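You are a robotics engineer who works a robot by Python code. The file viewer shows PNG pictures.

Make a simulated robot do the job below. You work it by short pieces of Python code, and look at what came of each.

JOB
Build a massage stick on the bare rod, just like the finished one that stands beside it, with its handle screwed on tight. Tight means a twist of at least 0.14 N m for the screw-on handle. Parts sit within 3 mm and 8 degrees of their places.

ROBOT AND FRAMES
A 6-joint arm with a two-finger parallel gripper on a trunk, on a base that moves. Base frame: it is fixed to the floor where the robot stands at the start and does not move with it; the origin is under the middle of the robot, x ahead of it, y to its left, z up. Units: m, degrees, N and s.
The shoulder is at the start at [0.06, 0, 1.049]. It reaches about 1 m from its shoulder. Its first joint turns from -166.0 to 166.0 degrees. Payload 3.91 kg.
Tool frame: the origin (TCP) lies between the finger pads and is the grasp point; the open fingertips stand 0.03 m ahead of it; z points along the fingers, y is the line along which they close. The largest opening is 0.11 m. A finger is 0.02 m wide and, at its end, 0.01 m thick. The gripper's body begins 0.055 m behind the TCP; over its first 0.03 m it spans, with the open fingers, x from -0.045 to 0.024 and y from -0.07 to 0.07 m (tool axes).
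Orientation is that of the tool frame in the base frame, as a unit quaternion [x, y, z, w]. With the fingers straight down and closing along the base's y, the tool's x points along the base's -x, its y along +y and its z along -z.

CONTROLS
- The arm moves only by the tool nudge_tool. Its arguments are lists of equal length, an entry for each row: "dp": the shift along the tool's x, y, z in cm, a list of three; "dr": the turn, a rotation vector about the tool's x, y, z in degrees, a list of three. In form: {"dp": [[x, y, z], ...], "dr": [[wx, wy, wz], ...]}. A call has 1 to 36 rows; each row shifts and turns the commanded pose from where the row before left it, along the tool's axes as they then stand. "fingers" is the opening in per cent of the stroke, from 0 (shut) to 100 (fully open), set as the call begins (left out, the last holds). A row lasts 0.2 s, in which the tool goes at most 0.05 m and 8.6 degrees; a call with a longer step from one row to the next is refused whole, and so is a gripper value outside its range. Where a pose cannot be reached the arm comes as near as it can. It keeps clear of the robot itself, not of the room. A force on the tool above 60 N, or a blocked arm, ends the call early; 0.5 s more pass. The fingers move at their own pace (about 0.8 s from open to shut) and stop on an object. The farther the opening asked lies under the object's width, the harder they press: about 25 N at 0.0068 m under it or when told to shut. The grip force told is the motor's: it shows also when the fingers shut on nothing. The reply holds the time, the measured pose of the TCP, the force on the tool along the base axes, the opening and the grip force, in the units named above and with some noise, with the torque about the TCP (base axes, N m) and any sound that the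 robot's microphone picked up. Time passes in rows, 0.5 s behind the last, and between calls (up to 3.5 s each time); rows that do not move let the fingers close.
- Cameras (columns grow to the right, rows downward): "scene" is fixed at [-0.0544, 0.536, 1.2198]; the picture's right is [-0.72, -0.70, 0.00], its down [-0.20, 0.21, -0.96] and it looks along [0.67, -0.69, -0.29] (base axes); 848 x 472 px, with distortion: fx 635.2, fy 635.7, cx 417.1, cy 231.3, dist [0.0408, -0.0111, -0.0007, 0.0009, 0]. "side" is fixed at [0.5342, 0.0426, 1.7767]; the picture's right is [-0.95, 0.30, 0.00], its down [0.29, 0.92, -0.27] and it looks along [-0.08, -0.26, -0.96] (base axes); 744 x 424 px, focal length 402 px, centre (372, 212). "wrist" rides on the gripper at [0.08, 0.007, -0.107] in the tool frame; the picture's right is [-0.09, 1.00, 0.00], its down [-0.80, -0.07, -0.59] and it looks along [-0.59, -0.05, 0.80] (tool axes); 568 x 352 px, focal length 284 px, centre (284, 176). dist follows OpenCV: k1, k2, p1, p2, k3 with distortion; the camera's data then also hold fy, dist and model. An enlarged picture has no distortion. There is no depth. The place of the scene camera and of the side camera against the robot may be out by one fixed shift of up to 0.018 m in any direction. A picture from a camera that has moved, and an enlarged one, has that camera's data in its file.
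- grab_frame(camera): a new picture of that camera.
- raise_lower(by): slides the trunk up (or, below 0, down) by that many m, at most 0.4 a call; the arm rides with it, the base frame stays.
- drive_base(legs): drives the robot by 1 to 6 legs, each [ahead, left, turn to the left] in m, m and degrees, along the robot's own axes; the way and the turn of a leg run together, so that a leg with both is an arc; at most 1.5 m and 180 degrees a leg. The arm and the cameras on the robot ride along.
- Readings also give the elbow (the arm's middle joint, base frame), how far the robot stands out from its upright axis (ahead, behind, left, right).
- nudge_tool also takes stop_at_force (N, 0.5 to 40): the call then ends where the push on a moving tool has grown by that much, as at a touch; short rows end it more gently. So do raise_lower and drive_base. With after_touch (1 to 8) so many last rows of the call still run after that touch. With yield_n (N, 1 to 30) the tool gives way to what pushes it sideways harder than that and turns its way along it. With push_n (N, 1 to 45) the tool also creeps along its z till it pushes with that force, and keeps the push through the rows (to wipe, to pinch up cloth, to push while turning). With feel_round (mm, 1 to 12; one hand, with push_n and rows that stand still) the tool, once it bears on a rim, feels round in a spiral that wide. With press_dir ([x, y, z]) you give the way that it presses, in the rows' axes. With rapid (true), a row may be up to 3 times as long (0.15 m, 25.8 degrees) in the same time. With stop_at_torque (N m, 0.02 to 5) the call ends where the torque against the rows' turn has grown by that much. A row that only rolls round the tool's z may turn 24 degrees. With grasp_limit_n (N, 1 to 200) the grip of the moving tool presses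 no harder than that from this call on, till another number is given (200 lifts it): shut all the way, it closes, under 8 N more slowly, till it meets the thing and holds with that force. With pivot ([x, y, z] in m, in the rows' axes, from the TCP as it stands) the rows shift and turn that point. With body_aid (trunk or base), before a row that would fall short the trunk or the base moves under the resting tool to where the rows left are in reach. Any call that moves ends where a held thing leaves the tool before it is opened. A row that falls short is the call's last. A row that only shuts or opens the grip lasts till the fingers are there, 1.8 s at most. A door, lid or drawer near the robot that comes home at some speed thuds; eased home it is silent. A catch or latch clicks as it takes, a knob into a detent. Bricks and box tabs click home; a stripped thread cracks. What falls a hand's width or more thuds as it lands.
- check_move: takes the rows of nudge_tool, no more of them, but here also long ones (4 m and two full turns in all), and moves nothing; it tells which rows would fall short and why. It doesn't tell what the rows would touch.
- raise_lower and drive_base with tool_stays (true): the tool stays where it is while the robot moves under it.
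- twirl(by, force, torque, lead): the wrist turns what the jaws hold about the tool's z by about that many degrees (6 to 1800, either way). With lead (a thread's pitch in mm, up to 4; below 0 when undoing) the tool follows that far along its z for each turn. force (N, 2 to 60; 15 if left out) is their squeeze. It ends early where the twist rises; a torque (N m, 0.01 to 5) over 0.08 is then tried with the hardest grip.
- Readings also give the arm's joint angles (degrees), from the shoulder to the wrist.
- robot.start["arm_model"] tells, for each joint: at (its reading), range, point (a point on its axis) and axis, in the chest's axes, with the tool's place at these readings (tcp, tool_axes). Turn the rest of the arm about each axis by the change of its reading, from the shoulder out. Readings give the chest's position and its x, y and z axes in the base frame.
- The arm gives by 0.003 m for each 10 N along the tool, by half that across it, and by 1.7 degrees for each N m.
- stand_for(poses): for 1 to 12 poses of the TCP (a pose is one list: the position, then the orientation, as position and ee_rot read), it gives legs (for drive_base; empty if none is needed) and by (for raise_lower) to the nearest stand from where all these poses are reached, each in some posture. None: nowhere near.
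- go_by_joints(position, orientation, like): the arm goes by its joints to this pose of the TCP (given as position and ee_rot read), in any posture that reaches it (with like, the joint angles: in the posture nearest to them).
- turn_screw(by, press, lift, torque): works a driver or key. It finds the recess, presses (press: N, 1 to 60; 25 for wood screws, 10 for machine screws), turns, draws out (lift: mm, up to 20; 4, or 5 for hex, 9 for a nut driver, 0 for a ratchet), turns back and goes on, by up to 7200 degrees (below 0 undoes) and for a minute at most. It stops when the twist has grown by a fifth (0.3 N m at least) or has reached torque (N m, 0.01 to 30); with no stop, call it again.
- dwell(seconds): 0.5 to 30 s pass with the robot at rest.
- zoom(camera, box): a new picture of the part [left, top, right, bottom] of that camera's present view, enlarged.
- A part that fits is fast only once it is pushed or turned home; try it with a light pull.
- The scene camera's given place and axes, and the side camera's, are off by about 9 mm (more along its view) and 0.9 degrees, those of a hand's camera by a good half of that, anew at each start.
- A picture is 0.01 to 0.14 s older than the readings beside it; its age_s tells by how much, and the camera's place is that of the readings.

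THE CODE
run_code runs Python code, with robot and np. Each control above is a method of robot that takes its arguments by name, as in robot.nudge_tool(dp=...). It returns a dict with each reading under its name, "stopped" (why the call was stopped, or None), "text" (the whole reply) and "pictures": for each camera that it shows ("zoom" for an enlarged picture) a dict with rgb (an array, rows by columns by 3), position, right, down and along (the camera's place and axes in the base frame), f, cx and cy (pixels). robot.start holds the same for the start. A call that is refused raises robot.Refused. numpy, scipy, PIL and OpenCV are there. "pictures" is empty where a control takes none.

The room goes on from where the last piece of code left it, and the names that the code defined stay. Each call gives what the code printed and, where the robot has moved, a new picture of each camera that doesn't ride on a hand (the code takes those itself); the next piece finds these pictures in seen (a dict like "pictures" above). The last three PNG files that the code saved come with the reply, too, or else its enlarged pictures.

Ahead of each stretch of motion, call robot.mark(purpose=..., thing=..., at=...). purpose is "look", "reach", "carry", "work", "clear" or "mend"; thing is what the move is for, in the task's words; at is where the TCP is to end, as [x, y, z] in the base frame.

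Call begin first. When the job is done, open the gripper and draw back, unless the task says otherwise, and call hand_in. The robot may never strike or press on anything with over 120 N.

Request:
begin()

```text
The code runs in /workdir/runs/start0.
time_s: 0.0
position: [0.1419, -0.4406, 1.073]
ee_rot: [0.0, 1.0, 0.001, 0.0]
ft_force: [0.2, 0.7, -0.1]
moment: [0.02, 0.0, 0.02]
finger_gap: 0.11
grip_force: 0.0
joint angles: [71.1, 24.0, 0.0, 88.5, 0.0, 67.5, -71.1]
elbow: [0.1028, -0.1211, 1.4647]
trunk travel left (down, up): [-0.464, 0.076]
robot x, y, heading: [0.0007, 0.0045, 0.0]
stands out: [0.28, 0.28, 0.28, 0.512]
chest position: [0.0003, -0.0022, 1.0486]
chest axes: [[1.0, 0.0, 0.0001], [0.0, 1.0, 0.0013], [-0.0001, -0.0013, 1.0]]
at 0 s; pictures: scene, side
```

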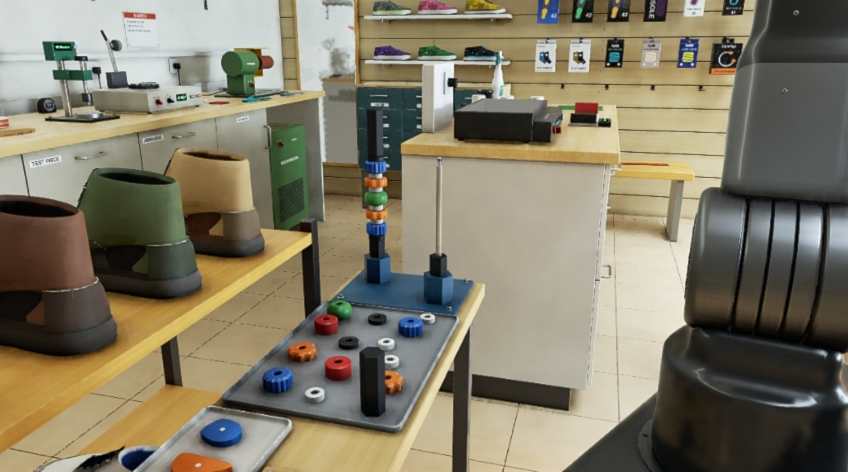

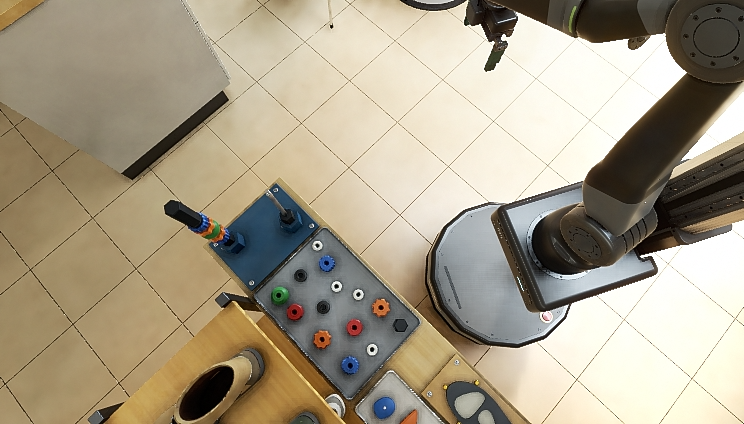

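```python
print(robot.start.keys())
for k,v in robot.start.items():
    if k!='pictures': print(k,v)
for k,p in robot.start['pictures'].items():
    print(k,{a:b for a,b in p.items() if a!='rgb'})
z1=robot.zoom(camera='scene',box=[320,95,500,315])
z2=robot.zoom(camera='scene',box=[220,285,470,440])
z3=robot.zoom(camera='side',box=[240,215,430,405])
for z in (z1,z2,z3):
    p=z['pictures']['zoom'];print(p['rgb'].shape,{a:b for a,b in p.items() if a!='rgb'})
```

```text
dict_keys(['stopped', 'text', 'time_s', 'position', 'ee_rot', 'ft_force', 'moment', 'finger_gap', 'grip_force', 'joint angles', 'elbow', 'trunk travel left (down, up)', 'robot x, y, heading', 'stands out', 'chest position', 'chest axes', 'pictures', 'arm_model'])
stopped None
text time_s: 0.0
position: [0.1419, -0.4406, 1.073]
ee_rot: [0.0, 1.0, 0.001, 0.0]
ft_force: [0.2, 0.7, -0.1]
moment: [0.02, 0.0, 0.02]
finger_gap: 0.11
grip_force: 0.0
joint angles: [71.1, 24.0, 0.0, 88.5, 0.0, 67.5, -71.1]
elbow: [0.1028, -0.1211, 1.4647]
trunk travel left (down, up): [-0.464, 0.076]
robot x, y, heading: [0.0007, 0.0045, 0.0]
stands out: [0.28, 0.28, 0.28, 0.512]
chest position: [0.0003, -0.0022, 1.0486]
chest axes: [[1.0, 0.0, 0.0001], [0.0, 1.0, 0.0013], [-0.0001, -0.0013, 1.0]]
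time_s 0.0
position [0.1419, -0.4406, 1.073]
ee_rot [0.0, 1.0, 0.001, 0.0]
ft_force [0.2, 0.7, -0.1]
moment [0.02, 0.0, 0.02]
finger_gap 0.11
grip_force 0.0
joint angles [71.1, 24.0, 0.0, 88.5, 0.0, 67.5, -71.1]
elbow [0.1028, -0.1211, 1.4647]
trunk travel left (down, up) [-0.464, 0.076]
robot x, y, heading [0.0007, 0.0045, 0.0]
stands out [0.28, 0.28, 0.28, 0.512]
chest position [0.0003, -0.0022, 1.0486]
chest axes [[1.0, 0.0, 0.0001], [0.0, 1.0, 0.0013], [-0.0001, -0.0013, 1.0]]
arm_model {'at': [71.1, 24.01, 0.0, 88.45, -0.01, 67.52, -71.1], 'range': [[-164.0, 164.0], [-84.0, 118.0], [0.0, 0.0], [2.0, 152.0], [-164.0, 164.0], [-115.0, 115.0], [-172.0, 172.0]], 'point': [[0.0601, 0.0012, -0.1799], [0.0602, 0.0014, 0.0001], [0.0772, -0.0481, 0.118], [0.1021, -0.1204, 0.4134], [0.1304, -0.2032, 0.3233], [0.1421, -0.4384, 0.2301], [0.1421, -0.4385, 0.1601]], 'axis': [[-0.0001, -0.0013, -1.0], [0.9461, 0.324, -0.0006], [0.0, 0.0, 0.0], [0.9461, 0.324, -0.0006], [0.2993, -0.8748, -0.381], [0.946, 0.324, -0.0007], [-0.0002, -0.0017, -1.0]], 'slides': [False, False, False, False, False, False, False], 'tcp': [0.142, -0.4387, 0.0251], 'tool_axes': [[-1.0, 0.0, 0.0002], [0.0, 1.0, -0.0017], [-0.0002, -0.0017, -1.0]]}
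scene {'position': array([-0.0544,  0.536 ,  1.2198]), 'right': array([-0.7178, -0.6962,  0.    ]), 'down': array([-0.2037,  0.2101, -0.9562]), 'along': array([ 0.6657, -0.6864, -0.2926]), 'f': 635.2, 'cx': 417.1, 'cy': 231.3, 'fy': 635.7, 'dist': array([ 0.0408, -0.0111, -0.0007,  0.0009,  0.    ]), 'model': 'radial', 'age_s': 0.104}
wrist {'position': array([ 0.0644, -0.4348,  1.1796]), 'right': array([ 8.86e-02,  9.96e-01, -5.00e-04]), 'down': array([ 0.8009, -0.0709,  0.5945]), 'along': array([ 0.5922, -0.053 , -0.8041]), 'f': 283.5, 'cx': 284.0, 'cy': 176.0, 'age_s': 0.021}
side {'position': array([0.5342, 0.0426, 1.7767]), 'right': array([-0.9546,  0.2979,  0.    ]), 'down': array([ 0.2866,  0.9184, -0.2727]), 'along': array([-0.0812, -0.2603, -0.9621]), 'f': 402.0, 'cx': 372.0, 'cy': 212.0, 'age_s': 0.065}
(475, 848, 3) {'position': array([-0.0544,  0.536 ,  1.2198]), 'right': array([-0.7178, -0.6962,  0.    ]), 'down': array([-0.2037,  0.2101, -0.9562]), 'along': array([ 0.6657, -0.6864, -0.2926]), 'f': 1375.8, 'cx': 439.4, 'cy': 294.2, 'age_s': 0.104}
(475, 848, 3) {'position': array([-0.0544,  0.536 ,  1.2198]), 'right': array([-0.7178, -0.6962,  0.    ]), 'down': array([-0.2037,  0.2101, -0.9562]), 'along': array([ 0.6657, -0.6864, -0.2926]), 'f': 1957.6, 'cx': 645.2, 'cy': -165.0, 'age_s': 0.104}
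(424, 744, 3) {'position': array([0.5342, 0.0426, 1.7767]), 'right': array([-0.9546,  0.2979,  0.    ]), 'down': array([ 0.2866,  0.9184, -0.2727]), 'along': array([-0.0812, -0.2603, -0.9621]), 'f': 897.1, 'cx': 454.6, 'cy': -6.7, 'age_s': 0.065}
at 0 s; pictures: 002_zoom.png, 003_zoom.png, 004_zoom.png
```

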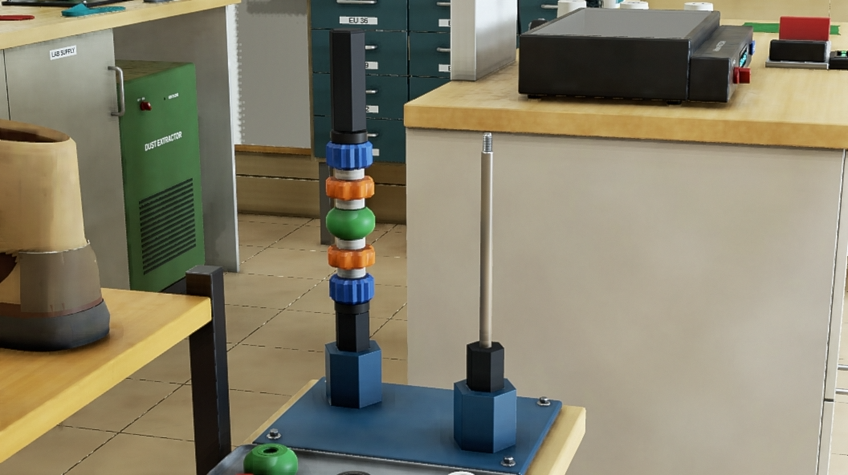

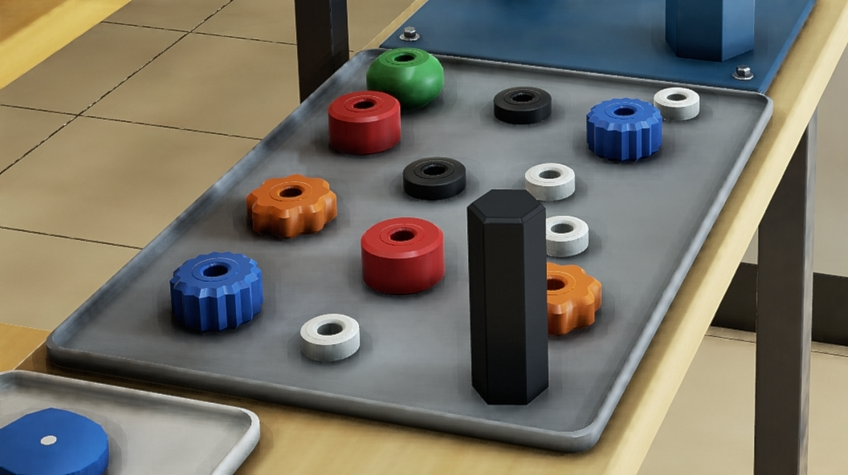

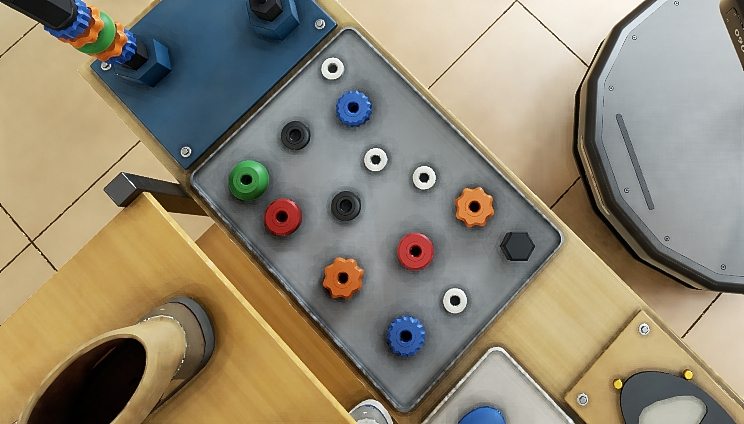

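```python
from PIL import Image
Z={}
def zm(cam,box,name):
    z=robot.zoom(camera=cam,box=box)['pictures']['zoom']; Z[name]=z; return z
zm('scene',[330,150,430,230],'a');zm('scene',[330,205,430,285],'b');zm('scene',[330,100,470,180],'c')
for k in 'abc': print({a:b for a,b in Z[k].items() if a in('f','cx','cy')})
```

```text
{'f': 3781.7, 'cx': 644.7, 'cy': 483.0}
{'f': 3777.9, 'cx': 644.4, 'cy': 155.9}
{'f': 3785.6, 'cx': 525.8, 'cy': 780.3}
at 0 s; pictures: 005_zoom.png, 006_zoom.png, 007_zoom.png
```

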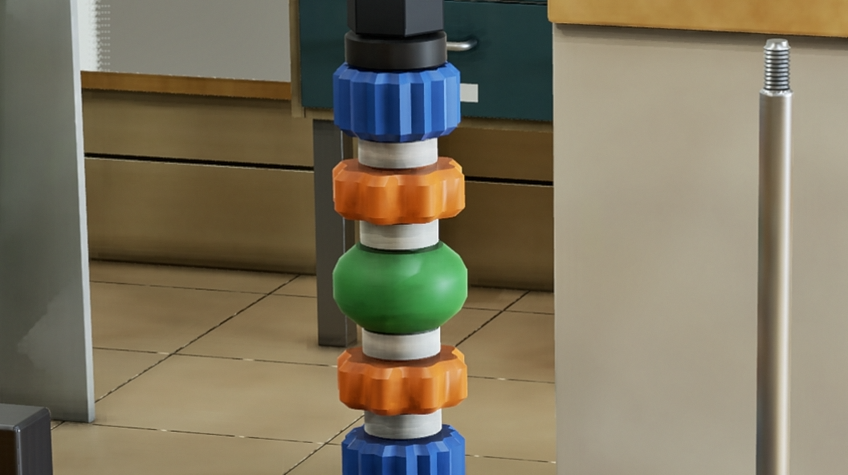

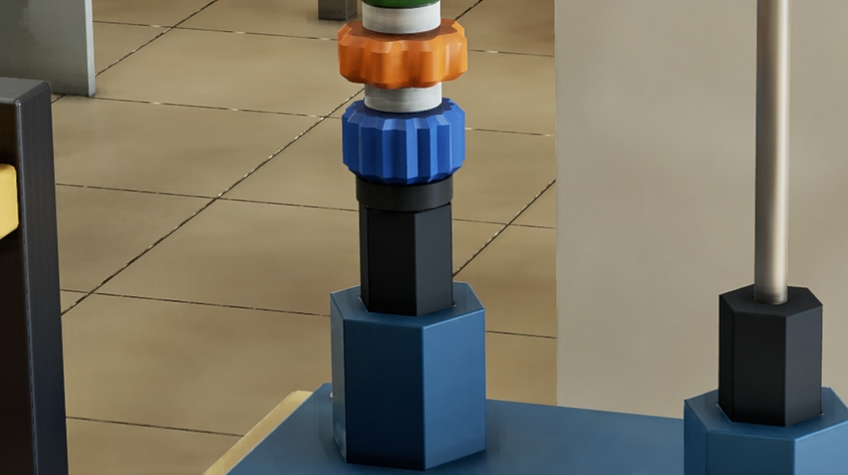

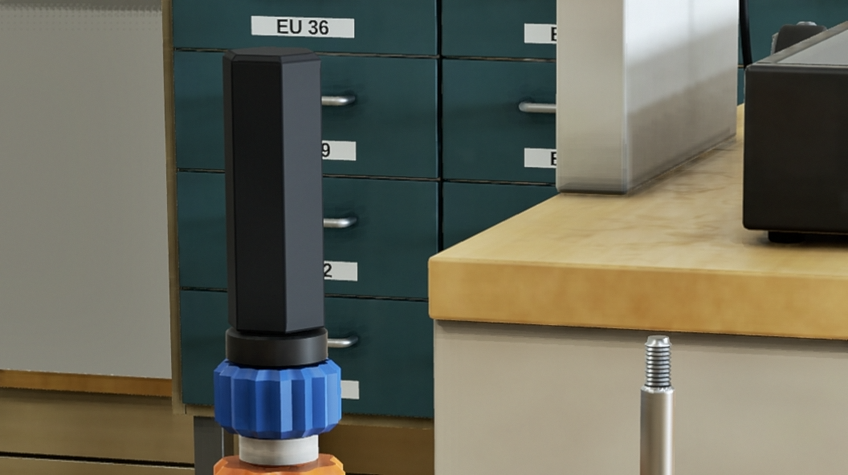

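```python
zm('side',[235,175,335,245],'d');zm('side',[265,235,375,305],'e');zm('side',[305,290,415,380],'f')
for k in 'def': print({a:b for a,b in Z[k].items() if a in('f','cx','cy')})
```

```text
{'f': 2435.0, 'cx': 899.0, 'cy': 224.1}
{'f': 2435.0, 'cx': 687.0, 'cy': -139.3}
{'f': 1893.9, 'cx': 428.5, 'cy': -367.5}
at 0 s; pictures: 008_zoom.png, 009_zoom.png, 010_zoom.png
```

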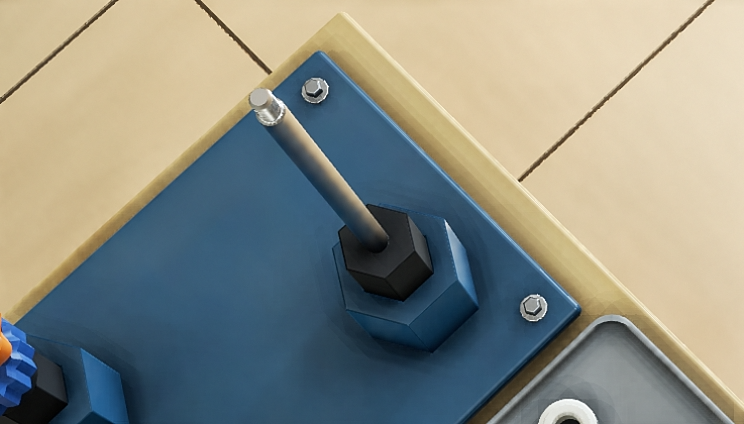

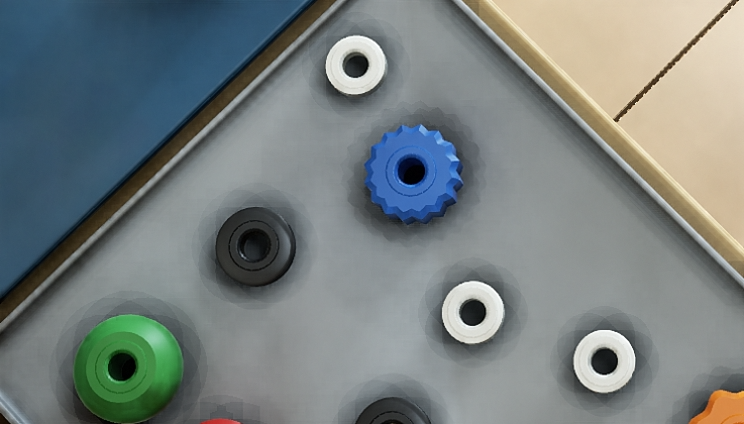

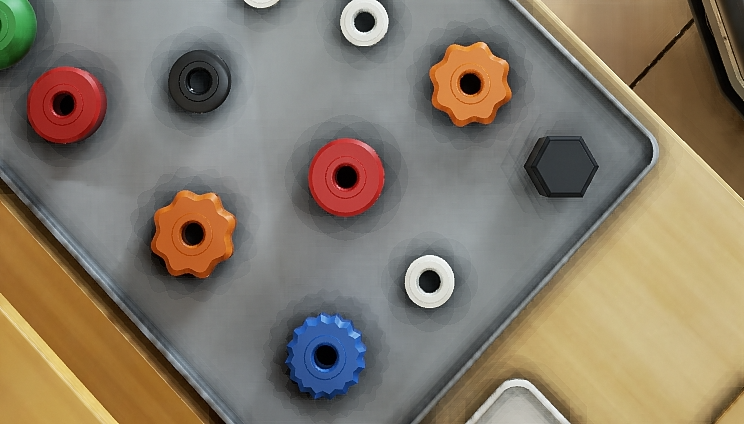

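```python
zm('scene',[305,285,445,365],'g');zm('scene',[255,335,415,425],'h');zm('scene',[340,250,485,325],'i')
for k in 'ghi': print({a:b for a,b in Z[k].items() if a in('f','cx','cy')})
```

```text
{'f': 3785.6, 'cx': 674.7, 'cy': -319.6}
{'f': 3367.3, 'cx': 857.9, 'cy': -547.8}
{'f': 3717.0, 'cx': 451.0, 'cy': -90.8}
at 0 s; pictures: 011_zoom.png, 012_zoom.png, 013_zoom.png
```

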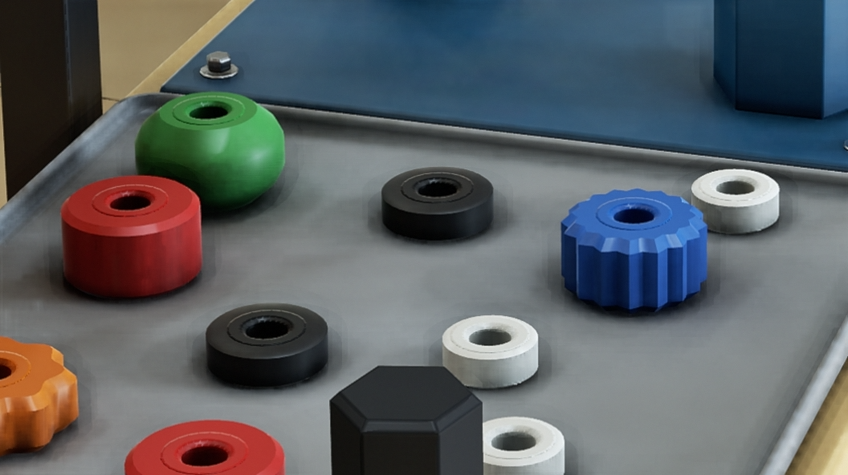

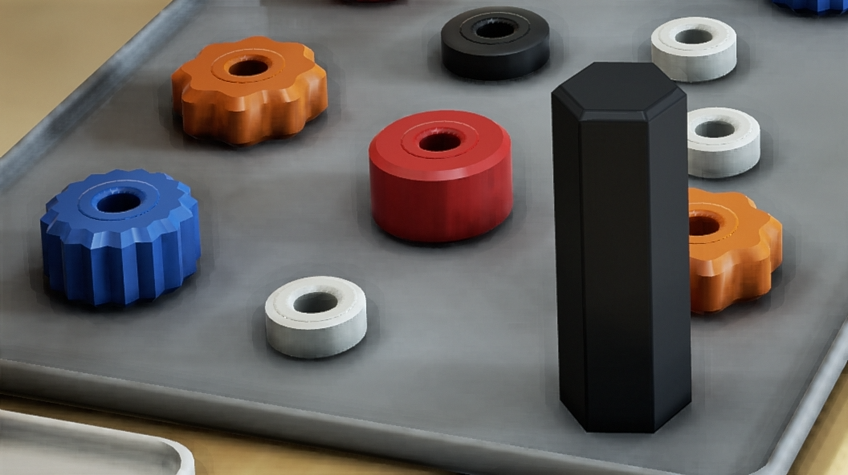

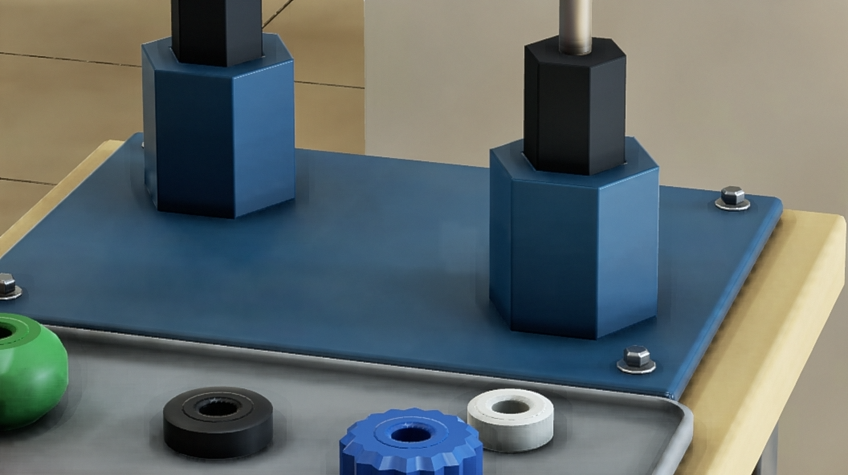

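```python
import cv2
from scipy.spatial.transform import Rotation as Rot
from scipy.optimize import least_squares
np.set_printoptions(precision=4,suppress=True,linewidth=160)
def ray(p,u,v):
    d=np.array(p['right'])*(u-p['cx'])/p['f']+np.array(p['down'])*(v-p['cy'])/p.get('fy',p['f'])+np.array(p['along'])
    return np.array(p['position'],float),d/np.linalg.norm(d)
def proj(p,X):
    d=np.array(X)-p['position']; z=d@p['along']
    return np.array([p['cx']+p['f']*(d@p['right'])/z,p['cy']+p.get('fy',p['f'])*(d@p['down'])/z])
def tri(rs):
    A=np.zeros((3,3));b=np.zeros(3)
    for o,d in rs:
        M=np.eye(3)-np.outer(d,d);A+=M;b+=M@o
    X=np.linalg.solve(A,b)
    return X,[np.linalg.norm(np.cross(X-o,d)) for o,d in rs]
obs={
'rodtop':[('c',657.5,339),('d',260,97.5)],
'rodbase':[('i',575,49),('d',377,240)],
'w1':[('g',735,187),('e',356,64.5)],
'b1':[('g',634,213),('e',411,170)],
'k1':[('g',437,186),('e',254,245)],
'g':[('g',209,110),('e',121.5,366)],
'w2':[('g',490,336),('e',472.5,312)],
'w3':[('g',514,440),('e',604,361)],
'k2':[('g',266,326),('f',198.5,80.5)],
'r1':[('g',130,201),('f',63.5,103)],
'r2':[('h',440,141),('f',345.5,176.5)],
'o1':[('h',248,66),('f',192.5,233)],
'o2':[('h',700,225),('f',470,83)],
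'w4':[('h',315.5,301),('f',429.5,281)],
'b2':[('h',118,201),('f',325.5,355.5)],
'h':[('h',619,87),('f',562,168)],
'bolt1':[('i',732,190),('d',314,87)],
'bolt2':[('i',636,351),('d',533,305)],
}
P0={}
for k,o in obs.items():
    X,e=tri([ray(Z[n],u,v) for n,u,v in o]);P0[k]=X;print(k,X,np.array(e))
```

```text
rodtop [ 0.6596 -0.2604  1.025 ] [0.0044 0.0044]
rodbase [ 0.6581 -0.2598  0.8495] [0.0049 0.0049]
w1 [ 0.6117 -0.1823  0.7713] [0.005 0.005]
b1 [ 0.6006 -0.1305  0.7842] [0.0048 0.0048]
k1 [ 0.6708 -0.1222  0.7722] [0.0045 0.0045]
g [ 0.731  -0.0891  0.7873] [0.0041 0.0041]
w2 [ 0.5928 -0.0693  0.7724] [0.0046 0.0046]
w3 [ 0.5473 -0.0346  0.773 ] [0.0045 0.0045]
k2 [ 0.6372 -0.0314  0.7731] [0.0044 0.0044]
r1 [ 0.7046 -0.0403  0.7837] [0.0043 0.0043]
r2 [0.5778 0.0368 0.7851] [0.0042 0.0042]
o1 [0.6591 0.04   0.7789] [0.0041 0.0041]
o2 [0.5042 0.0117 0.7794] [0.0044 0.0044]
w4 [0.5523 0.0976 0.7742] [0.0042 0.0042]
b2 [0.6111 0.1149 0.7857] [0.0042 0.0042]
h [0.4763 0.0636 0.8482] [0.0037 0.0037]
bolt1 [ 0.6783 -0.3613  0.7699] [0.0054 0.0054]
bolt2 [ 0.6122 -0.2379  0.771 ] [0.0052 0.0052]
at 0 s; pictures: none, as the robot has not moved
```

```python
w=robot.grab_frame(camera='wrist')['pictures']['wrist']
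Image.fromarray(w['rgb']).resize((1136,704),Image.LANCZOS).save('w.png')
zm('side',[440,0,580,80],'j')
Image.fromarray(Z['j']['rgb']).save('j.png')
zm('side',[140,180,340,424],'k')
Image.fromarray(Z['k']['rgb']).save('k.png')
print(w['rgb'].shape)
```

```text
(352, 568, 3)
at 0 s; pictures: w.png, j.png, k.png
```

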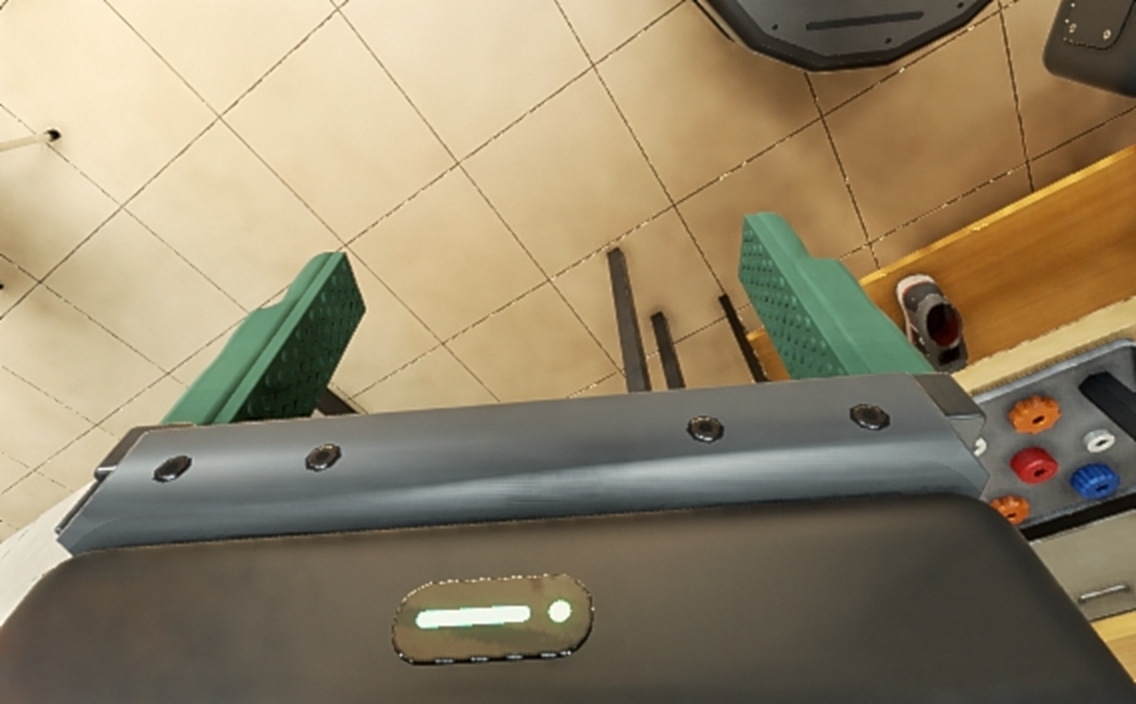

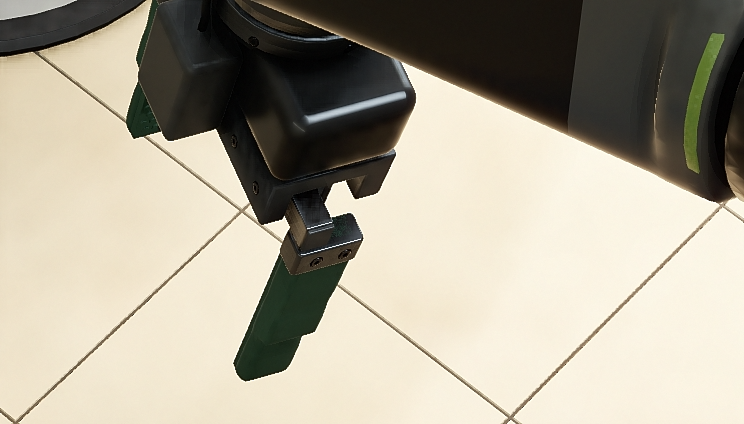

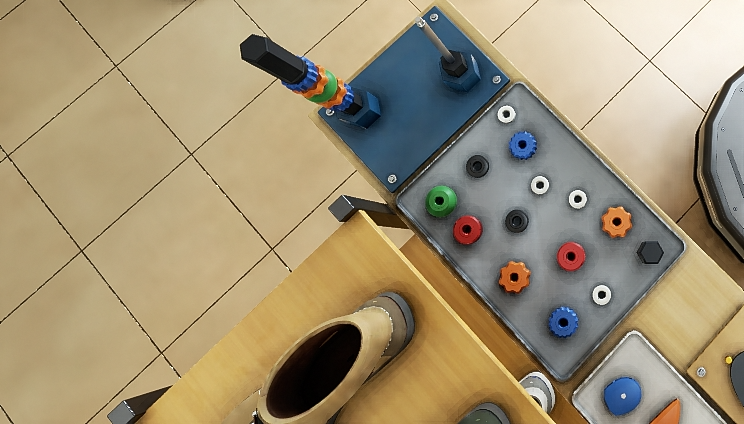

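```python
S0=robot.start['pictures']['scene']; D0=robot.start['pictures']['side']
def und(p,u,v):
    if 'dist' not in p: return u,v
    K=np.array([[p['f'],0,p['cx']],[0,p['fy'],p['cy']],[0,0,1]])
    q=cv2.undistortPoints(np.array([[[u,v]]],float),K,np.array(p['dist']),P=K)[0,0];return q
def rayS(u,v): return ray(S0,*und(S0,u,v))
def onz(r,z):
    o,d=r;return o+d*(z-o[2])/d[2]
print('fin top',tri([ray(Z['c'],272,53),ray(Z['k'],254,47)]))
X,e=tri([rayS(311,233),ray(Z['k'],361,210)]);print('shelf corner',X,e)
print('shelf edge',onz(ray(Z['k'],550,423),X[2]),onz(rayS(0,428),X[2]))
print('post',tri([rayS(309,220),ray(Z['k'],341,208)]))
print('boot top',tri([rayS(208,156),ray(Z['k'],315,370)]))
for n,(u,v) in dict(a=(516,83),b=(686,245),c=(560,383),d=(396,205)).items(): print('tray',n,onz(ray(Z['k'],u,v),0.77))
def sz(n,X,px): 
    p=Z[n];return px*((X-p['position'])@p['along'])/p['f']
print('w',sz('e',P0['w1'],61),sz('g',P0['w1'],88),'hole',sz('e',P0['w2'],26.5))
print('k',sz('e',P0['k1'],79),sz('g',P0['k1'],112))
print('b',sz('e',P0['b1'],98),sz('g',P0['b1'],147))
print('g',sz('e',P0['g'],108),sz('g',P0['g'],149))
print('o',sz('f',P0['o1'],85),sz('h',P0['o1'],156))
print('h AF',sz('f',P0['h'],60),'AC',sz('f',P0['h'],72))
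print('rod',sz('c',P0['rodtop'],32),sz('c',P0['rodtop'],25))
# heights on the finished stick
F=tri([ray(Z['c'],272,53),ray(Z['k'],254,47)])[0]
def zat(n,u,v,xy,r):
    o,d=ray(Z[n],u,v); h=np.linalg.norm(xy[:2]-o[:2])-r; return o[2]+d[2]*h/np.linalg.norm(d[:2])
for nm,n,u,v,r in [('kbot','b',405,211,.015),('kbot top/blue bot','b',405,185,.0165),('w bot','b',403,112,.012),('w bot2','a',402,358,.012),('w bot3','a',400,249,.012),('w bot4','a',398,168,.012),('k bot','a',396,70,.015),('k top','a',396,41,.015)]:
    print(nm,zat(n,u,v,F,r))
print('rod shoulder',zat('c',657,391,P0['rodtop'],0.005),'top',zat('c',657.5,339,P0['rodtop'],0), 'base',zat('i',575,55,P0['rodtop'],0.005))
for k,n,u,v,r in [('w1','g',735,234,.012),('k1','g',437,239,.015),('k2','g',266,385,.015),('w2','g',490,387,.012),('w4','h',315,358,.012),('b2','h',120,304,.018),('r2','h',441,242,.018),('o1','h',250,145,.019),('h','h',622,432,.012)]:
    print(k,'bottom',zat(n,u,v,P0[k],r),'top',P0[k][2])
```

```text
fin top (array([ 0.8142, -0.2535,  1.094 ]), [np.float64(0.003649513079840916), np.float64(0.003649513079840856)])
shelf corner [ 0.8043 -0.092   0.8958] [np.float64(0.003952247174372725), np.float64(0.003952247174372823)]
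shelf edge [0.6456 0.2026 0.8958] [0.5379 0.4404 0.8958]
post (array([ 0.8205, -0.0995,  0.9143]), [np.float64(0.0027950343041287804), np.float64(0.0027950343041286607)])
boot top (array([0.8329, 0.0675, 1.0457]), [np.float64(0.004820090922391608), np.float64(0.004820090922391411)])
tray a [ 0.5826 -0.2272  0.77  ]
tray b [0.4185 0.0667 0.77  ]
tray c [0.6355 0.1834 0.77  ]
tray d [ 0.7915 -0.1068  0.77  ]
w 0.02554084564174652 0.02481864688910265 hole 0.01078135912264265
k 0.03238510326324109 0.031524140533501305
b 0.04002866240372931 0.039645058230263173
g 0.04303139330792036 0.04244790587275145
o 0.042662279486329086 0.04375456502026646
h AF 0.02827633634363353 AC 0.03393160361236024
rod 0.009120637782138856 0.007125498267295981
kbot 0.8474622760723196
kbot top/blue bot 0.8566917909565319
w bot 0.8797520130485874
w bot2 0.9065550475494843
w bot3 0.9420580810837441
w bot4 0.9680478903625155
k bot 0.9996194569867862
k top 1.008676670610658
rod shoulder 1.010232686324607 top 1.0242808718858663 base 0.8480258530946134
w1 bottom 0.7617879633006965 top 0.7713047242134902
k1 bottom 0.7627890150765999 top 0.7722265969590555
k2 bottom 0.7640265327430613 top 0.7731489000955107
w2 bottom 0.7637257923877617 top 0.7723503022508239
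w4 bottom 0.7658590546280075 top 0.774184721068973
b2 bottom 0.7673052430186534 top 0.7857406662131756
r2 bottom 0.765578037936171 top 0.7851163268293643
o1 bottom 0.764743371876563 top 0.7788507215917564
h bottom 0.7635032278841098 top 0.8481986512600315
at 0 s; pictures: none, as the robot has not moved
```

```python
from scipy.interpolate import CubicSpline, PchipInterpolator
def Rt(psi,th):
    p,t=np.radians([psi,th])
    return np.array([[-np.cos(t)*np.cos(p),-np.sin(p),np.sin(t)*np.cos(p)],[-np.cos(t)*np.sin(p),np.cos(p),np.sin(t)*np.sin(p)],[-np.sin(t),0,-np.cos(t)]])
def Rq(r): return Rot.from_quat(r['ee_rot']).as_matrix()
def angs(R):
    psi=np.degrees(np.arctan2(-R[0,1],R[1,1])); th=np.degrees(np.arctan2(-R[2,0],-R[2,2])); roll=np.degrees(np.arcsin(R[2,1])); return np.array([psi,th,roll])
last=robot.start
CMD=dict(p=np.array(last['position'],float),R=Rq(last))
def sample(wps,vmax=0.04,wmax=7.0,acc=0.014,blend=0.03,start=None):
    """wps: list of (x,y,z,psi,th); corners are rounded; returns poses per row"""
    if start is None: start=np.r_[CMD['p'],angs(CMD['R'])[:2]]
    W=np.vstack([start]+[np.array(w,float) for w in wps])
    k=vmax/wmax
    def L(a,b): return max(np.linalg.norm(b[:3]-a[:3]),k*np.linalg.norm(b[3:]-a[3:]))
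    bl=np.broadcast_to(blend,(max(len(W)-2,1),))
    pts=[W[0]]
    for i in range(1,len(W)-1):
        l0,l1=L(W[i-1],W[i]),L(W[i],W[i+1])
        a=W[i]+(W[i-1]-W[i])*min(bl[i-1]/max(l0,1e-9),0.5); b=W[i]+(W[i+1]-W[i])*min(bl[i-1]/max(l1,1e-9),0.5)
        for s in np.linspace(0,1,15): pts.append((1-s)**2*a+2*s*(1-s)*W[i]+s*s*b)
    pts.append(W[-1]); pts=np.array(pts)
    S=np.r_[0,np.cumsum([L(a,b)+1e-9 for a,b in zip(pts[:-1],pts[1:])])]
    n=1
    while True:
        v=np.minimum(np.minimum((np.arange(n)+0.7)*acc,(np.arange(n)[::-1]+0.45)*acc),vmax)
        if v.sum()>=S[-1]: break
        n+=1
    s=np.cumsum(v)/v.sum()*S[-1]
    return np.array([np.interp(s,S,pts[:,j]) for j in range(5)]).T
def rows(Q,p=None,R=None):
    p=CMD['p'].copy() if p is None else p;R=CMD['R'].copy() if R is None else R;dp=[];dr=[]
    for q in Q:
        R2=Rt(q[3],q[4]);dp.append((R.T@(q[:3]-p)*100).round(4).tolist());dr.append(np.degrees(Rot.from_matrix(R.T@R2).as_rotvec()).round(4).tolist());p=q[:3].copy();R=R2
    return dp,dr,p,R
def show(r):
    print('t',r['time_s'],'p',r['position'],'ang',angs(Rq(r)).round(2),'err mm',((np.array(r['position'])-CMD['p'])*1000).round(1),'F',r['ft_force'],'M',r['moment'],'gap',r['finger_gap'],'grip',r['grip_force'],'stopped',r['stopped'])
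    ex=[l for l in r['text'].split('\n') if l.split(':')[0] not in ('time_s','position','ee_rot','ft_force','moment','finger_gap','grip_force','elbow','trunk travel left (down, up)','robot x, y, heading','stands out','chest axes')]
    print('   ',' | '.join(ex))
def run(Q,**kw):
    global last
    dp,dr,p,R=rows(Q)
    r=robot.nudge_tool(dp=dp,dr=dr,**kw); last=r
    CMD['p'],CMD['R']=p,R
    show(r)
    if r['stopped']: CMD['p'],CMD['R']=np.array(r['position'],float),Rq(r)
    return r
def go(wps,vmax=0.04,wmax=7.0,acc=0.014,blend=0.03,**kw): return run(sample(wps,vmax,wmax,acc,blend),**kw)
def chk(wps):
    dp,dr,_,_=rows(np.array(wps,float)); print(robot.check_move(dp=dp,dr=dr)['text'])
chk([(0.44,-0.25,0.97,22,28),(0.60,-0.16,0.86,28,35),(0.665,-0.125,0.795,28,35),(0.62,-0.2,0.95,28,35),(0.655,-0.265,1.08,28,35),(0.655,-0.265,0.88,28,35),(0.6,-0.29,0.89,28,35),(0.5,0.01,0.8,65,35),(0.72,-0.09,0.8,-5,35),(0.66,-0.26,1.12,28,0),(0.61,0.115,0.8,28,0),(0.476,0.064,0.84,28,0)])
print(sample([(0.44,-0.25,0.97,22,28)]))
```

```text
would fall short: row 9 (row 9: the arm can't take that pose from this posture; short by 0.012 m and 4.0 degrees; another posture of the arm reaches the last pose; with body_aid the robot looks for a place from which the rows are in reach)
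[[ 0.1497 -0.4356  1.0703  0.5791  0.737 ]
 [ 0.1688 -0.4234  1.0637  1.9855  2.527 ]
 [ 0.1991 -0.404   1.0532  4.2192  5.3699]
 [ 0.2311 -0.3836  1.0422  6.5829  8.3782]
 [ 0.2631 -0.3631  1.0311  8.9465 11.3865]
 [ 0.2952 -0.3426  1.02   11.3102 14.3948]
 [ 0.3272 -0.3221  1.009  13.6739 17.4032]
 [ 0.3592 -0.3017  0.9979 16.0376 20.4115]
 [ 0.3912 -0.2812  0.9868 18.4013 23.4198]
 [ 0.4187 -0.2636  0.9774 20.4281 25.9995]
 [ 0.435  -0.2532  0.9717 21.6277 27.5262]
 [ 0.44   -0.25    0.97   22.     28.    ]]
at 0 s; pictures: scene, side
```

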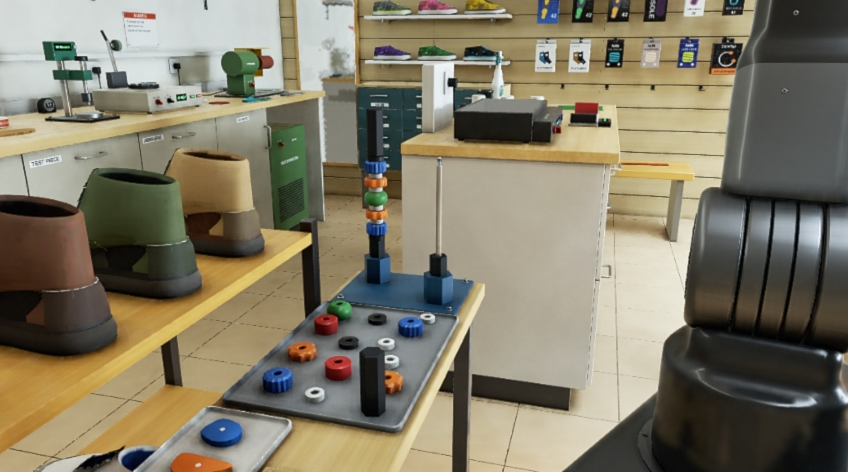

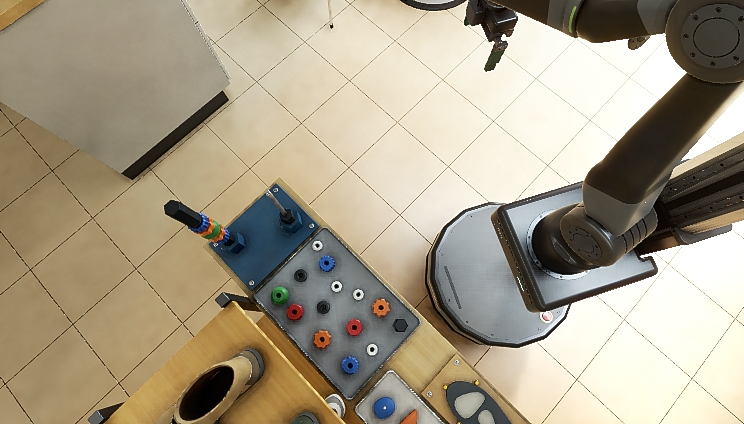

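```python
AM=robot.start['arm_model']
def fk(q,chest=np.array([0.0003,-0.0022,1.0486])):
    R=np.eye(3);t=np.zeros(3);pts=[]
    for i in range(7):
        pts.append(R@np.array(AM['point'][i])+t+chest)
        ax=np.array(AM['axis'][i])
        if np.linalg.norm(ax)<.5: continue
        Ri=Rot.from_rotvec(ax/np.linalg.norm(ax)*np.radians(q[i]-AM['at'][i])).as_matrix();p=np.array(AM['point'][i])
        t=t+R@(p-Ri@p);R=R@Ri
    return R@np.array(AM['tcp'])+t+chest,R@np.array(AM['tool_axes']).T,np.array(pts)
def ik(w,q0,chest=np.array([0.0003,-0.0022,1.0486])):
    R=Rt(w[3],w[4]);idx=[0,1,3,4,5,6]
    def f(x):
        q=np.zeros(7);q[idx]=x;p,Rr,_=fk(q,chest);return np.r_[(p-w[:3])*5,Rot.from_matrix(Rr.T@R).as_rotvec()]
    s=least_squares(f,np.array(q0)[idx]);q=np.zeros(7);q[idx]=s.x;return q,s.cost
qn=np.array([10,50,0,70,0,50,0.])
for nm,w in [('A',(0.44,-0.25,0.97,22,28)),('k1',(0.665,-0.125,0.795,28,35)),('k1',(0.665,-0.125,0.795,28,30)),('rodtop',(0.655,-0.265,1.08,28,35)),('rodlow',(0.655,-0.265,0.88,28,35)),('b1',(0.595,-0.135,0.795,28,35)),('w2',(0.587,-0.073,0.795,28,35)),('g',(0.725,-0.09,0.8,28,35)),('g',(0.725,-0.09,0.8,60,35)),('g',(0.725,-0.09,0.8,-5,35)),('o1',(0.653,0.037,0.8,28,35)),('o1',(0.653,0.037,0.8,50,35)),('o2',(0.5,0.01,0.8,65,35)),('top',(0.66,-0.26,1.12,28,0)),('b2',(0.61,0.115,0.8,28,0))]:
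    q,c=ik(np.array(w),qn);print(nm,w[3:],q.round(0),round(c,6),'wrist',fk(q)[2][5].round(3))
```

```text
A (22, 28) [ 37.  31.   0.  98.  37.  43. -85.] 0.0 wrist [ 0.351 -0.286  1.151]
k1 (28, 35) [ 16.  62.   0.  74.  56.  29. -91.] 0.0 wrist [ 0.561 -0.18   0.963]
k1 (28, 30) [ 14.  62.   0.  74.  44.  28. -78.] 0.0 wrist [ 0.575 -0.173  0.973]
rodtop (28, 35) [ 28.  42.   0.  60.  33.  61. -67.] 0.0 wrist [ 0.551 -0.32   1.248]
rodlow (28, 35) [ 28.  57.   0.  66.  43.  44. -85.] 0.0 wrist [ 0.551 -0.32   1.048]
b1 (28, 35) [ 22.  61.   0. 102. -76. -27.  30.] 0.0 wrist [ 0.491 -0.19   0.963]
w2 (28, 35) [ 12.  59.   0. 106. -60. -26.  22.] 0.0 wrist [ 0.483 -0.128  0.963]
g (28, 35) [ 10.  65.   0.  66.  47.  29. -76.] 0.0 wrist [ 0.621 -0.145  0.968]
g (60, 35) [ 13.  70.   0.  54.  43.  54. -99.] 0.0 wrist [ 0.666 -0.192  0.968]
g (-5, 35) [  2.  64.   0.  79. -15.   2.  17.] 0.000232 wrist [ 0.609 -0.085  0.969]
o1 (28, 35) [ -2.  61.   0.  97. -55. -18.  32.] 0.0 wrist [ 0.549 -0.018  0.968]
o1 (50, 35) [  2.  61.   0.  77.  57.  33. -98.] 0.0 wrist [ 0.577 -0.053  0.968]
o2 (65, 35) [  10.   55.    0.   96.   65.   38. -131.] 0.0 wrist [ 0.45  -0.097  0.968]
top (28, 0) [ 18.  49.   0.  41.   0.  91. -46.] 0.0 wrist [ 0.66  -0.26   1.325]
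b2 (28, 0) [-19.  61.   0.  77.   0.  43. -10.] 0.0 wrist [0.61  0.115 1.005]
at 0 s; pictures: none, as the robot has not moved
```

```python
VIEWS={}
def wpic(name,scale=2):
    r=robot.grab_frame(camera='wrist');p=r['pictures']['wrist'];p['tcp']=np.array(last['position']);p['R']=Rq(last);p['gap']=last['finger_gap'];Z[name]=p
    Image.fromarray(p['rgb']).resize((568*scale,352*scale),Image.BICUBIC).save(name+'.png');return r
def zs(cam,box,name,save=True):
    p=zm(cam,[int(round(b)) for b in box],name);p['tcp']=np.array(last['position']);p['R']=Rq(last);p['gap']=last['finger_gap'];p['cam']=cam
    if save: Image.fromarray(p['rgb']).save(name+'.png')
    return p
robot.mark(purpose='reach',thing='black ring',at=[0.665,-0.125,0.795])
go([(0.50,-0.22,0.93,25,30)],fingers=46)
r=wpic('A_w');print(r.keys())
u,v=proj(S0,CMD['p']);zs('scene',[u-70,v-120,u+170,v+40],'A_s')
u,v=proj(D0,CMD['p']);zs('side',[u-50,v-50,u+90,v+30],'A_d')
```

```text
t 4.0 p [0.4999, -0.2205, 0.9305] ang [24.98 29.79 -0.07] err mm [-0.1 -0.5  0.5] F [-0.4, 0.1, 0.0] M [-0.02, 0.0, -0.01] gap 0.051 grip 0.1 stopped None
    joint angles: [30.9, 38.0, 0.0, 93.8, 41.8, 38.1, -87.3] | joints allow a turn about the tool's z of: [260.0, -80.0] | chest position: [0.0015, 0.001, 1.0485]
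dict_keys(['stopped', 'text', 'taken', 'pictures'])
at 4 s; pictures: scene, side, A_w.png, A_s.png, A_d.png
```

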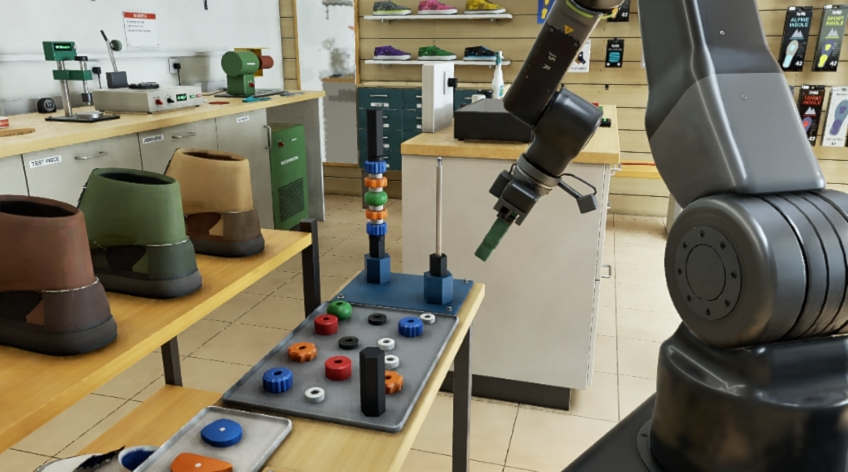

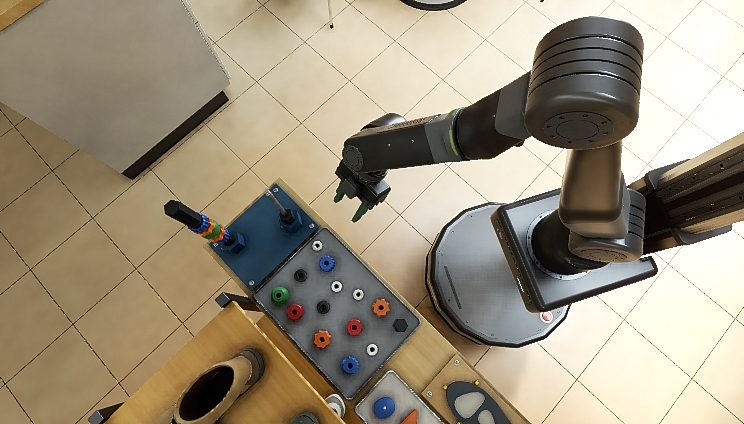

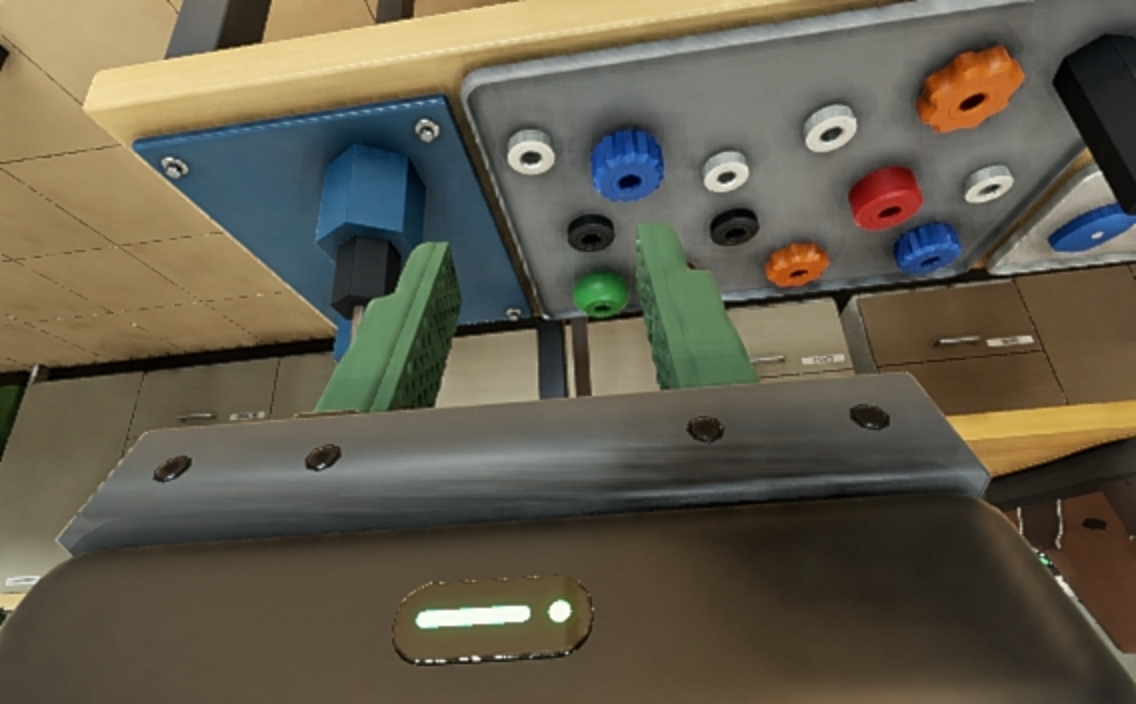

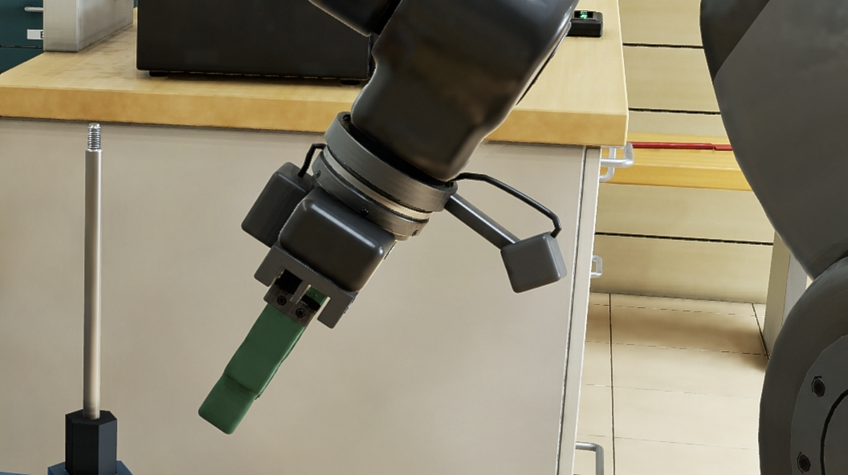

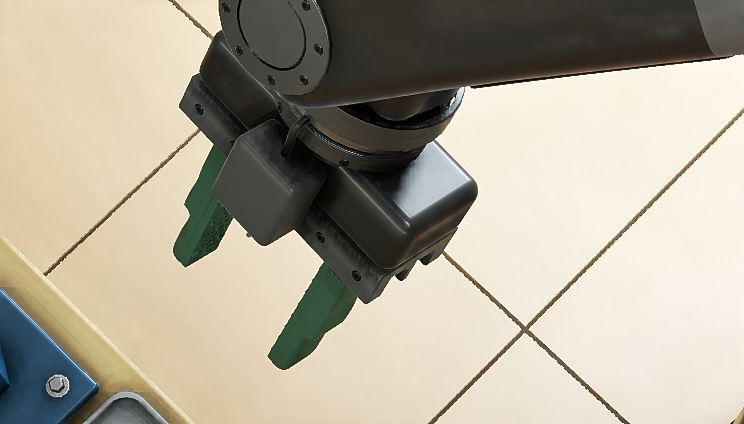

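```python
zs('wrist',[205,50,395,168],'A1');zs('wrist',[375,20,565,150],'A2');zs('wrist',[60,45,250,165],'A3')
print({a:b for a,b in Z['A1'].items() if a!='rgb'},Z['A1']['rgb'].shape)
```

```text
{'position': array([ 0.3874, -0.2668,  0.9829]), 'right': array([-0.3532,  0.9346,  0.0436]), 'down': array([0.391 , 0.105 , 0.9144]), 'along': array([ 0.8499,  0.34  , -0.4025]), 'f': 845.6, 'cx': 236.3, 'cy': 375.9, 'age_s': 0.035, 'tcp': array([ 0.4999, -0.2205,  0.9305]), 'R': array([[-0.7864, -0.4222,  0.4509],
       [-0.3669,  0.9065,  0.2089],
       [-0.4969, -0.0012, -0.8678]]), 'gap': 0.051, 'cam': 'wrist'} (352, 568, 3)
at 4 s; pictures: A1.png, A2.png, A3.png
```

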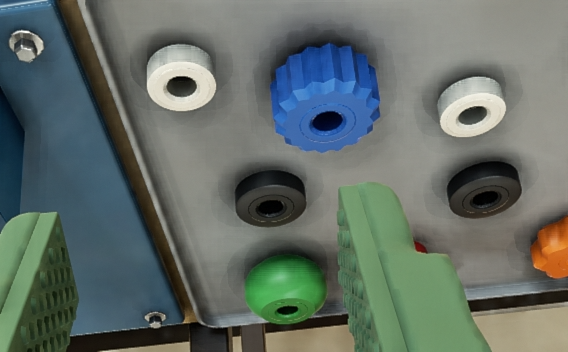

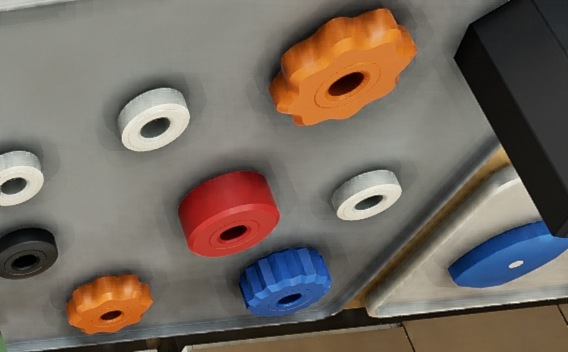

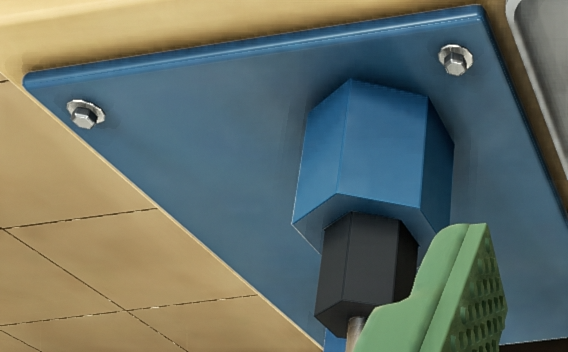

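```python
zs('scene',[440,195,580,275],'A_s2');zs('side',[300,170,420,235],'A_d2')
zs('wrist',[190,95,380,213],'A4')
```

```text
at 4 s; pictures: A_s2.png, A_d2.png, A4.png
```

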